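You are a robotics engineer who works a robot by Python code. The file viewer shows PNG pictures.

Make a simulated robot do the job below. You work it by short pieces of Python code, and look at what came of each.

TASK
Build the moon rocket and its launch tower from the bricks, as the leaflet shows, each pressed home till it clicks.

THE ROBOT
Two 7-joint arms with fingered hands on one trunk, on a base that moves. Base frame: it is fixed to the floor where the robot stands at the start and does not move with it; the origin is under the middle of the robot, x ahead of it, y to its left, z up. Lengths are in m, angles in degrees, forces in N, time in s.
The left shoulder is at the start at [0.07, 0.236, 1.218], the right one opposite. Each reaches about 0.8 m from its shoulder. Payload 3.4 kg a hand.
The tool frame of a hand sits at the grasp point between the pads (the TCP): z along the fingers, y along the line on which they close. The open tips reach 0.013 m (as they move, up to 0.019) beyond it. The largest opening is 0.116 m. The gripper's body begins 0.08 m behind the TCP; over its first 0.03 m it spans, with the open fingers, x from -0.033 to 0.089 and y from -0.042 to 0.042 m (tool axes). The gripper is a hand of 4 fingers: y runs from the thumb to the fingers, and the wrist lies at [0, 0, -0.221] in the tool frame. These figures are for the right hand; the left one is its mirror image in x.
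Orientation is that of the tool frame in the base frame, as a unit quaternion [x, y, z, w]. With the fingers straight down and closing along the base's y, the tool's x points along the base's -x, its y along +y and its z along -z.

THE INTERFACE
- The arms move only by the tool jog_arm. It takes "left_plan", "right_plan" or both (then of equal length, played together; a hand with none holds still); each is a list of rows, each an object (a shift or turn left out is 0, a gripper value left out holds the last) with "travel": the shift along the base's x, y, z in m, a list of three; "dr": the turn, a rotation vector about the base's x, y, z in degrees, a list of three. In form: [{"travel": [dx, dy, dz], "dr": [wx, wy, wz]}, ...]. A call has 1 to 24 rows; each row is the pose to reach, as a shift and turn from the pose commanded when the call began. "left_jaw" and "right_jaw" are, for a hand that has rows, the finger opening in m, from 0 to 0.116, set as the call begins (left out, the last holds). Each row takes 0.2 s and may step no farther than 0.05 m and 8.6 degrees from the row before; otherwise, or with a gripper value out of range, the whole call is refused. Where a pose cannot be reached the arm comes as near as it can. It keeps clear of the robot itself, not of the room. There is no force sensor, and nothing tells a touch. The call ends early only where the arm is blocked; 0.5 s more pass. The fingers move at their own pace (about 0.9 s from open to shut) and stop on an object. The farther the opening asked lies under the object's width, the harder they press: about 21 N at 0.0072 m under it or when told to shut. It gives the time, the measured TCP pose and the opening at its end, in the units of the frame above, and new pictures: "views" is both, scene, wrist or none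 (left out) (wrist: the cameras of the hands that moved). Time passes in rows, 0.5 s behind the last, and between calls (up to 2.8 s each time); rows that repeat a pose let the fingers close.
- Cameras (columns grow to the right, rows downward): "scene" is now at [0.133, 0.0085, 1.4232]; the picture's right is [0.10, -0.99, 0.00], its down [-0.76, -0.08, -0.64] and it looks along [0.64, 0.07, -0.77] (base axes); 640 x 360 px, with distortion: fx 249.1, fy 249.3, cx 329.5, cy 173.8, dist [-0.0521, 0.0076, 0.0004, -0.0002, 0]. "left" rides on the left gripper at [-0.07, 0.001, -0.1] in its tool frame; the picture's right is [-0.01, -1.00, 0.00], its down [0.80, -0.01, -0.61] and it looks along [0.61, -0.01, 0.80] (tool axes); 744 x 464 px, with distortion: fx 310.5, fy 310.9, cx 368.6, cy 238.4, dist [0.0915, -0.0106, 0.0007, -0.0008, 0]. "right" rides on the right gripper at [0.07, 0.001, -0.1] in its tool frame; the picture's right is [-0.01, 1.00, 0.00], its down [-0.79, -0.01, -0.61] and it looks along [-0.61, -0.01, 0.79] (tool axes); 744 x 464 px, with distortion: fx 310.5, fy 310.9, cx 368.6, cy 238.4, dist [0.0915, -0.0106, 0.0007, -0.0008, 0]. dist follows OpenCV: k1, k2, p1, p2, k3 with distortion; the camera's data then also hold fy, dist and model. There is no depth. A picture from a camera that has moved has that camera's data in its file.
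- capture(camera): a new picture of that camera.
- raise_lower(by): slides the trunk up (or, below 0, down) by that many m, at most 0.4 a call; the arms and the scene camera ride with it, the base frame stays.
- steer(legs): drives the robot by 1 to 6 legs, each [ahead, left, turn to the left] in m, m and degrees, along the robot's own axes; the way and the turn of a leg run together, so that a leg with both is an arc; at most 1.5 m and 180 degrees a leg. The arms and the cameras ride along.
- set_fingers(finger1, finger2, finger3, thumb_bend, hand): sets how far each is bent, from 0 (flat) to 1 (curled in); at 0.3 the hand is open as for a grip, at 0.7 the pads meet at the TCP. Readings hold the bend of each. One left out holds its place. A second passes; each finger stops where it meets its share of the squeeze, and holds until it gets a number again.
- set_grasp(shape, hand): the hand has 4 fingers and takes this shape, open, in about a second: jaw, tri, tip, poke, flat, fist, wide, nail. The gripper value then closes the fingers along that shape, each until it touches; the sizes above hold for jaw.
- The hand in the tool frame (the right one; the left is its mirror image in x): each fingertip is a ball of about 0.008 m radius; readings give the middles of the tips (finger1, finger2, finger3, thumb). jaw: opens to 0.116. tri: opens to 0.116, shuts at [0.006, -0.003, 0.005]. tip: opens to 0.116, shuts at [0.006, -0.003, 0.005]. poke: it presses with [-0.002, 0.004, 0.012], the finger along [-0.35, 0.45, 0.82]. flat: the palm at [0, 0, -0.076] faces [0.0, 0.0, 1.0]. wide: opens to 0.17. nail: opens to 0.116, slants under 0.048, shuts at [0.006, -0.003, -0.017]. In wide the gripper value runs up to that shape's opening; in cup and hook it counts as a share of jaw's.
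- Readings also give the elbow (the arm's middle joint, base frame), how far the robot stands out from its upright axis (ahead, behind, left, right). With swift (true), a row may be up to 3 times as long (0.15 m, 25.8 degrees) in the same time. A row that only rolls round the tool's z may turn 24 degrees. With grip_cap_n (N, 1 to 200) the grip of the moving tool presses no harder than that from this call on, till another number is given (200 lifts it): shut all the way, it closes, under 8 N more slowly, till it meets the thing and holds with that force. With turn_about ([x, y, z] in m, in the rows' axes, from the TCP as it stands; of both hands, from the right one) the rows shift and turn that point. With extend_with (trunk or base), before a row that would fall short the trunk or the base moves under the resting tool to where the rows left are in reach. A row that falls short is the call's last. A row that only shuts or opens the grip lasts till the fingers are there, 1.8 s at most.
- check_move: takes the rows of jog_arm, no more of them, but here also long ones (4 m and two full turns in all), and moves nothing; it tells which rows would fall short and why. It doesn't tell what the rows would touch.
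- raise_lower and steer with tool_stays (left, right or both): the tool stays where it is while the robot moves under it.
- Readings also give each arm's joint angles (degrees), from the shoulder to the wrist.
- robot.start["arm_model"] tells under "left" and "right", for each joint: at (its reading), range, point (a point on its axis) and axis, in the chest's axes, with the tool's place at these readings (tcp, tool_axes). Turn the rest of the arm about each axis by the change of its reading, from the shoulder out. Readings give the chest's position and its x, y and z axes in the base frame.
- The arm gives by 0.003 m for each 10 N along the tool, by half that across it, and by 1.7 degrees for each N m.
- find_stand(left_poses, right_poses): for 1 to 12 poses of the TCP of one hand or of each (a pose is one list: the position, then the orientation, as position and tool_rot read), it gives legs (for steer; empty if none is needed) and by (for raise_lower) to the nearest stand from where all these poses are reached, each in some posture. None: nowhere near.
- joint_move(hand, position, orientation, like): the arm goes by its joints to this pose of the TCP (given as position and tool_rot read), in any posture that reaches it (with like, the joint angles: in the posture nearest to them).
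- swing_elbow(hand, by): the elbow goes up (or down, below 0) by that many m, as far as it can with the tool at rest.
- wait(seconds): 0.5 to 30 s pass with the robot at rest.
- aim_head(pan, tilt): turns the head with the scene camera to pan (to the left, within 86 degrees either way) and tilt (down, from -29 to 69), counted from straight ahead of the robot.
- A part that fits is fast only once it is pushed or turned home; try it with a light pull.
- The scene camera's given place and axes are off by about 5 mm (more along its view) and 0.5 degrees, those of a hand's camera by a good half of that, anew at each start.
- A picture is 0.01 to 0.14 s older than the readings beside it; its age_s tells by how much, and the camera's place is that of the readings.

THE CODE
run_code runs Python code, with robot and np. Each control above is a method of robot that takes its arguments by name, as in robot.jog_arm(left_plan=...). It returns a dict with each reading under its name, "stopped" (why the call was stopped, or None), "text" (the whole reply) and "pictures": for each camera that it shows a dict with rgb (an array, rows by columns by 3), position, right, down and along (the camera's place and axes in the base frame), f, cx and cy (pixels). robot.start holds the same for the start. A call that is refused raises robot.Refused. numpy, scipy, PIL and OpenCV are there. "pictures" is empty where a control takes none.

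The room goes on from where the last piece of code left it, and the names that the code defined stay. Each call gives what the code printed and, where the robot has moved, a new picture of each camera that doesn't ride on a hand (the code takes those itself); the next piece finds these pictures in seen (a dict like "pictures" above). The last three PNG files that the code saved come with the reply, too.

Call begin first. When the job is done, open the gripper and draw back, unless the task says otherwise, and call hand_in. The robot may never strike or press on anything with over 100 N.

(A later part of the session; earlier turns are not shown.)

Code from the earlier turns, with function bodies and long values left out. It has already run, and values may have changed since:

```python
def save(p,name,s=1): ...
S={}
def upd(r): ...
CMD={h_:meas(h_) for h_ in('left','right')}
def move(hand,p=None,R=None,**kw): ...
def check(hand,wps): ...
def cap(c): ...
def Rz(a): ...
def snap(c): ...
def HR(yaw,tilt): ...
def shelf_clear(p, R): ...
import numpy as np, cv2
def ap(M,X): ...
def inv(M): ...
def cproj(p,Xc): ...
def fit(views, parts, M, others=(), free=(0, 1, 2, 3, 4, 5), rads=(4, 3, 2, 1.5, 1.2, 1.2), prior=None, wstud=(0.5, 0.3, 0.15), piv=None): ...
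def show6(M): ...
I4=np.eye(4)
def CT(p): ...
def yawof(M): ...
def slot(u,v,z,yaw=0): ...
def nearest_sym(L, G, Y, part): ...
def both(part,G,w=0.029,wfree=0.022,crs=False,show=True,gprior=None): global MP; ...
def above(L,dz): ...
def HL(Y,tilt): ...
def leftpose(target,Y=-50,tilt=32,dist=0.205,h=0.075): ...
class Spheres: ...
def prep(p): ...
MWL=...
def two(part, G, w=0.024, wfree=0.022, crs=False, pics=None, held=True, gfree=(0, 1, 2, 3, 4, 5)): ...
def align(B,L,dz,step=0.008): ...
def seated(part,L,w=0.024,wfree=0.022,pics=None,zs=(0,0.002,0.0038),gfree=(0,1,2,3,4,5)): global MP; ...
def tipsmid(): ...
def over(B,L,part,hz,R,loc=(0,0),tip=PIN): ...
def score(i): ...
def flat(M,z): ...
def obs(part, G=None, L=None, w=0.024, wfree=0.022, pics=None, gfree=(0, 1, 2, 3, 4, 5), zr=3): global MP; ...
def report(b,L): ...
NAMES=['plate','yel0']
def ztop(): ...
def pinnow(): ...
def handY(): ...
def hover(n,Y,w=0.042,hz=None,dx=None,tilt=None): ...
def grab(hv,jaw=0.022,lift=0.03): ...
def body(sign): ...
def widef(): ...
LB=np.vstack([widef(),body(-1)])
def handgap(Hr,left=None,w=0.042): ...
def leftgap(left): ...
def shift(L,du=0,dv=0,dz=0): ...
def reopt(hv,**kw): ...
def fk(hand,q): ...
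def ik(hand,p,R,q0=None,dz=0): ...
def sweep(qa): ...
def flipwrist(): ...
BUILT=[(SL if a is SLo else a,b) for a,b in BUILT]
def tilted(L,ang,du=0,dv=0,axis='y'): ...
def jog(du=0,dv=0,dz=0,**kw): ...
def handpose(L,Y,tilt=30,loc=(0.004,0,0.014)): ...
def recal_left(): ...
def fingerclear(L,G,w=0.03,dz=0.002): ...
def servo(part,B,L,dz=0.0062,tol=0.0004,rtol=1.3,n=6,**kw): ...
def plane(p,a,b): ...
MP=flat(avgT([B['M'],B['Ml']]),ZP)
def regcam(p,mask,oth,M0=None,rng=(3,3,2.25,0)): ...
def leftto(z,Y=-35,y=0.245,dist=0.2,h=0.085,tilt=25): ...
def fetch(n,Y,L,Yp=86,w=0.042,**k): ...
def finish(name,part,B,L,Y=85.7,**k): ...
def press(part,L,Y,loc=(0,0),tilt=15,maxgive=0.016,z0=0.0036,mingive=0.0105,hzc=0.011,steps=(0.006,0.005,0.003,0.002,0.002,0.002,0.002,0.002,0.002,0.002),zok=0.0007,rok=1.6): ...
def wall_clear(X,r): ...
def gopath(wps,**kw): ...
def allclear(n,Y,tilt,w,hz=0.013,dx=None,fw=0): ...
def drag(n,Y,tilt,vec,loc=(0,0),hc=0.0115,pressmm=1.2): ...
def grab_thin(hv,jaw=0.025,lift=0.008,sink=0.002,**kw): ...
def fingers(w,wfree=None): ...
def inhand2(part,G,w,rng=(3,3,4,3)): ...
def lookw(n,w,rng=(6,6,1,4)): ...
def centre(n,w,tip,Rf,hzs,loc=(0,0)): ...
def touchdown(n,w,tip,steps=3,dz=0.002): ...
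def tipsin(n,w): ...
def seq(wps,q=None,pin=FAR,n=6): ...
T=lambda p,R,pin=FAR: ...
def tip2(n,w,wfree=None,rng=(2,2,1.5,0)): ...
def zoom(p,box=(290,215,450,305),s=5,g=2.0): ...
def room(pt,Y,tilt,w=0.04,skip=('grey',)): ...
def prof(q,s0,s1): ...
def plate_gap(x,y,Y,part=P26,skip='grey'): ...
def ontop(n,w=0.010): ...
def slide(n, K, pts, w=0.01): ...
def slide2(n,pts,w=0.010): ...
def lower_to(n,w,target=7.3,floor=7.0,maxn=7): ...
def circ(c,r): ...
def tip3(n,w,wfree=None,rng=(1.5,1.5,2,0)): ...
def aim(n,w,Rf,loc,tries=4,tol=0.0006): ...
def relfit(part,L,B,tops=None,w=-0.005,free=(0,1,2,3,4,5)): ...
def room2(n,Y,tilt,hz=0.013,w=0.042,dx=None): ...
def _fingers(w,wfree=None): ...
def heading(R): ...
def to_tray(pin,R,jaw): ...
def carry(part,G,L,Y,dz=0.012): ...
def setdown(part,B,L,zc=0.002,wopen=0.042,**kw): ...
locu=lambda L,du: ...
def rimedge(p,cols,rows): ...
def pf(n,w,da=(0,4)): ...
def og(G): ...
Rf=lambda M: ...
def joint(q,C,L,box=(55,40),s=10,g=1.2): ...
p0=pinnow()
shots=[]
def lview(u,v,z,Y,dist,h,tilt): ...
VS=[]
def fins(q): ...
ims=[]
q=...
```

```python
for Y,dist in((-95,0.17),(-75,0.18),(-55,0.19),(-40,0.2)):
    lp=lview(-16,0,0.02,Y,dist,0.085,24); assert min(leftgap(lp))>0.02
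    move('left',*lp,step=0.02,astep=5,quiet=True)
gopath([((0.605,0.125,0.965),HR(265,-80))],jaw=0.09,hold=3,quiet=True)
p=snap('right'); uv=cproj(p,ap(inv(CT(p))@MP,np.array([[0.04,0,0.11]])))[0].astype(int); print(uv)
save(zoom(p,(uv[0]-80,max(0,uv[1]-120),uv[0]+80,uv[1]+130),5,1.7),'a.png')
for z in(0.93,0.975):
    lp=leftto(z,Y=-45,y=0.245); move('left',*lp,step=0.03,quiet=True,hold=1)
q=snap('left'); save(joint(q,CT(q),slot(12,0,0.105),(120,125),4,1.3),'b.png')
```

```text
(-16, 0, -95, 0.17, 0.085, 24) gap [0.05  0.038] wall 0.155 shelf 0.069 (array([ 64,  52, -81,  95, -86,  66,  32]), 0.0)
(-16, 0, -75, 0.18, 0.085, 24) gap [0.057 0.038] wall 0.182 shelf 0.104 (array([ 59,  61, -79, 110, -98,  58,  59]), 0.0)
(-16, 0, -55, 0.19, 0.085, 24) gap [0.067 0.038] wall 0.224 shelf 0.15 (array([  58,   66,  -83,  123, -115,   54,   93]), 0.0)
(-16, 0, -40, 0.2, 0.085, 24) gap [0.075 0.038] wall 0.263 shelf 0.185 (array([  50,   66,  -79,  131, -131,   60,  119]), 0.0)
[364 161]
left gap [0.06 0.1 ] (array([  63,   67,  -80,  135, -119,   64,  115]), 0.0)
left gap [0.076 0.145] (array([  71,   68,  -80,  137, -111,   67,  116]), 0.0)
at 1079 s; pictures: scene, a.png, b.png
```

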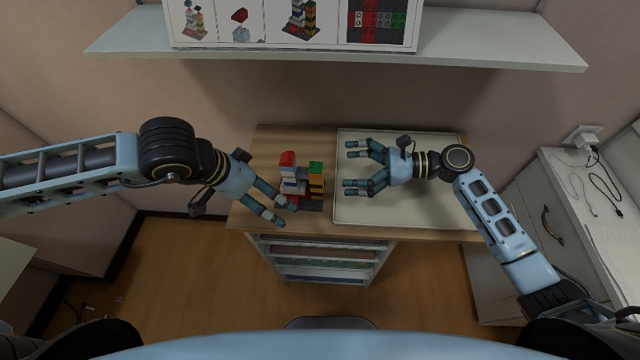

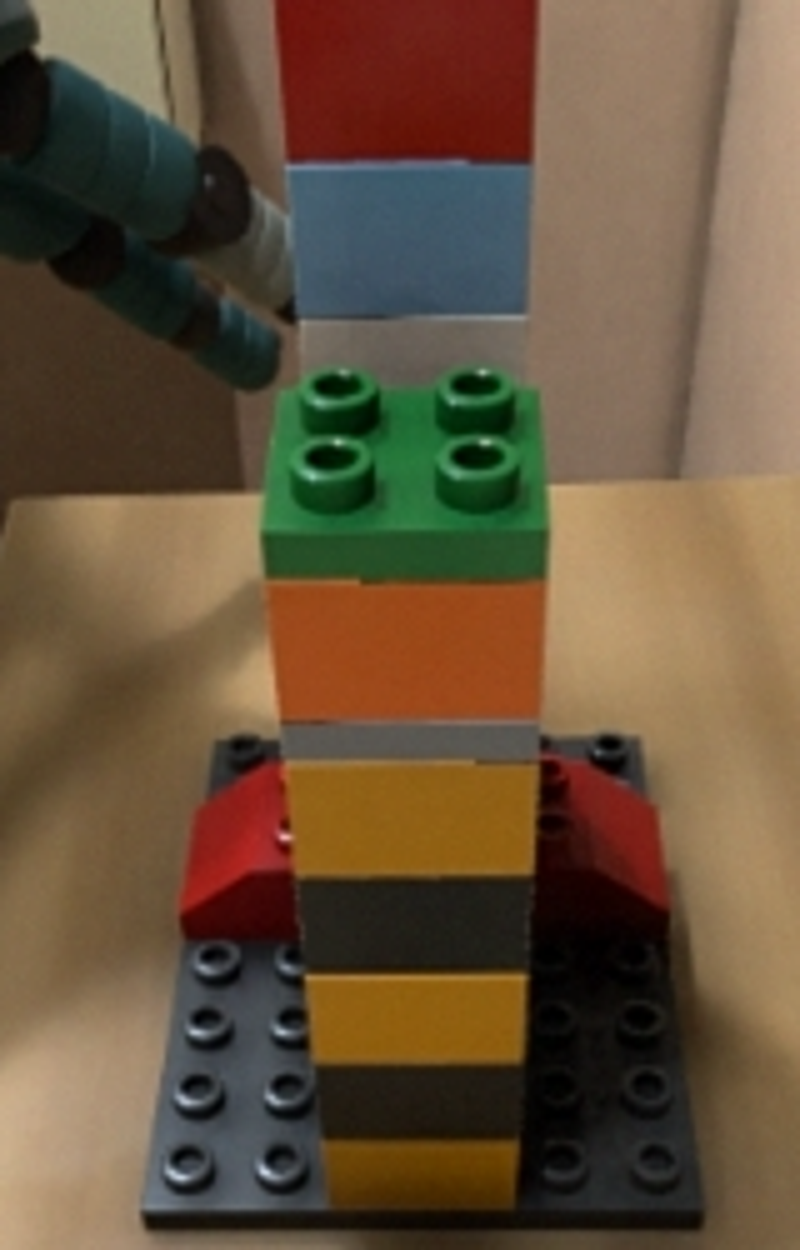

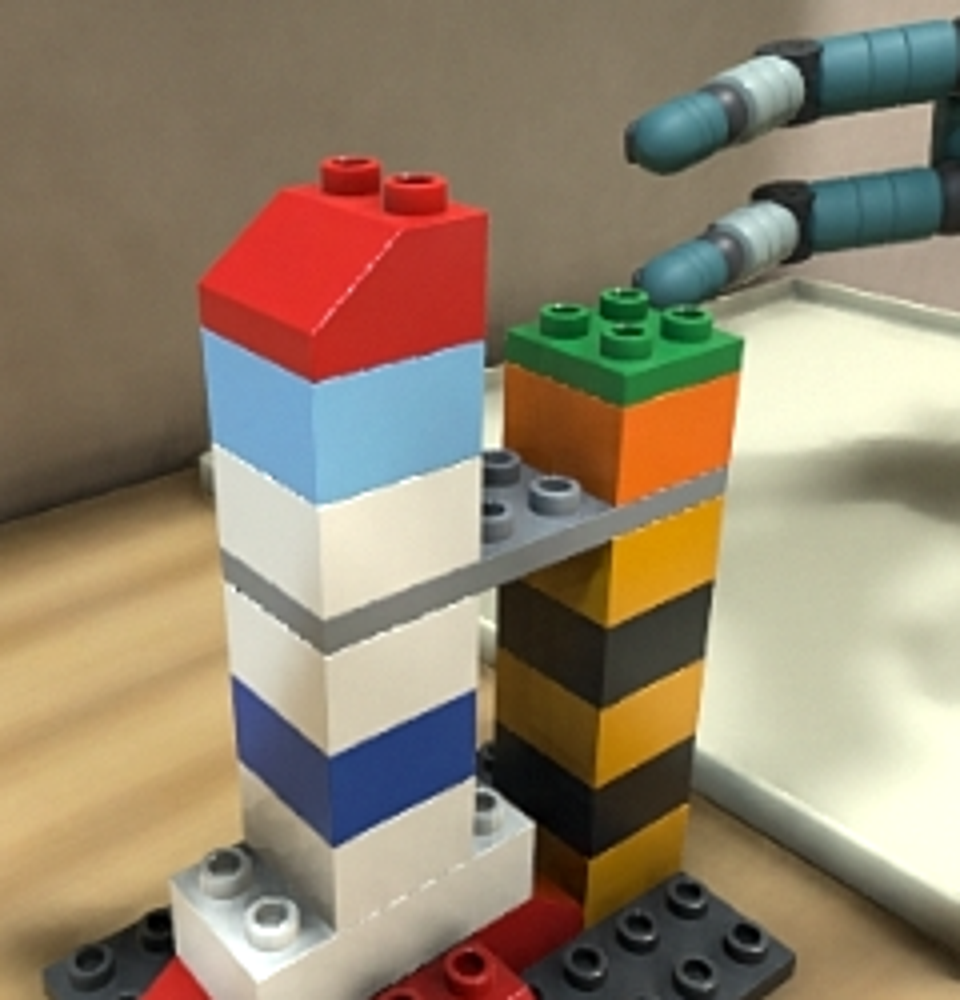

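```python
gopath([((0.605,0.05,0.985),HR(262,-70)),((0.58,-0.08,1.01),HR(235,-62))],jaw=0.09,quiet=True)
lp=(CMD['left'][0]+[0.0,0.10,0.03],Rz(12)*CMD['left'][1]); print(ik('left',*lp),S['left_elbow'],leftgap(lp),shelf_clear(*lp))
r=check('left',[lp])
if 'every row' in r['text']: move('left',*lp,step=0.025,quiet=True,hold=1)
upd(robot.wait(seconds=2.0))
print(S['left_position'],S['right_position'],S['left_grip_width'],S['right_grip_width'],leftgap(CMD['left']))
ps=cap('scene'); save(ps['rgb'][110:250,200:520],'a.png',4); print(show6(MP))
```

```text
(array([  62,   89,  -65,  139, -100,   65,  109]), 0.0, array([0.25, 0.68, 1.24])) [0.3399, 0.6542, 1.2272] (np.float64(0.10086002619525244), np.float64(0.1749110616636239)) 0.15124844260807802
every row is in reach
left fingertips at the last pose, as now bent (base frame): [[0.475, 0.346, 1.033], [0.503, 0.327, 1.049], [0.606, 0.485, 1.049], [0.577, 0.503, 1.033]]
[0.5443, 0.413, 1.0271] [0.5786, -0.0768, 1.0304] 0.1693 0.0894 (np.float64(0.10086002619525243), np.float64(0.1749110616636239))
p(mm) [610.99 250.59 849.7 ] rpy [  0.    0.  -95.4]
at 1084 s; pictures: scene, a.png
```

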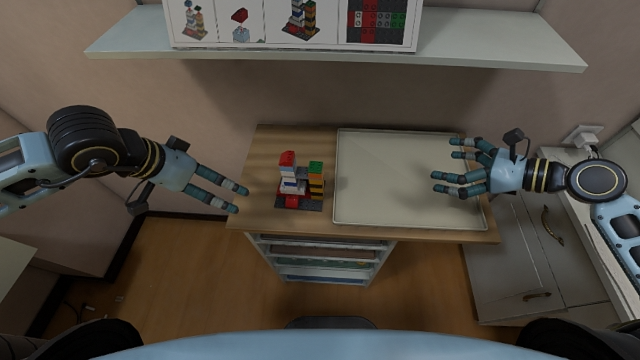

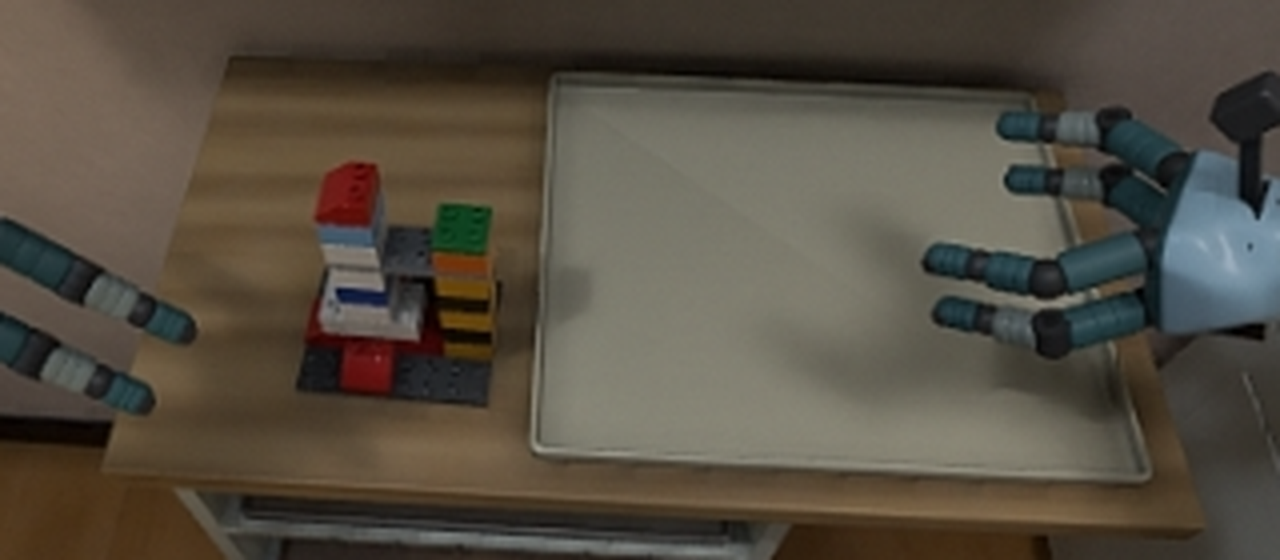

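Request:
hand_in()

```text
Handed in.
```

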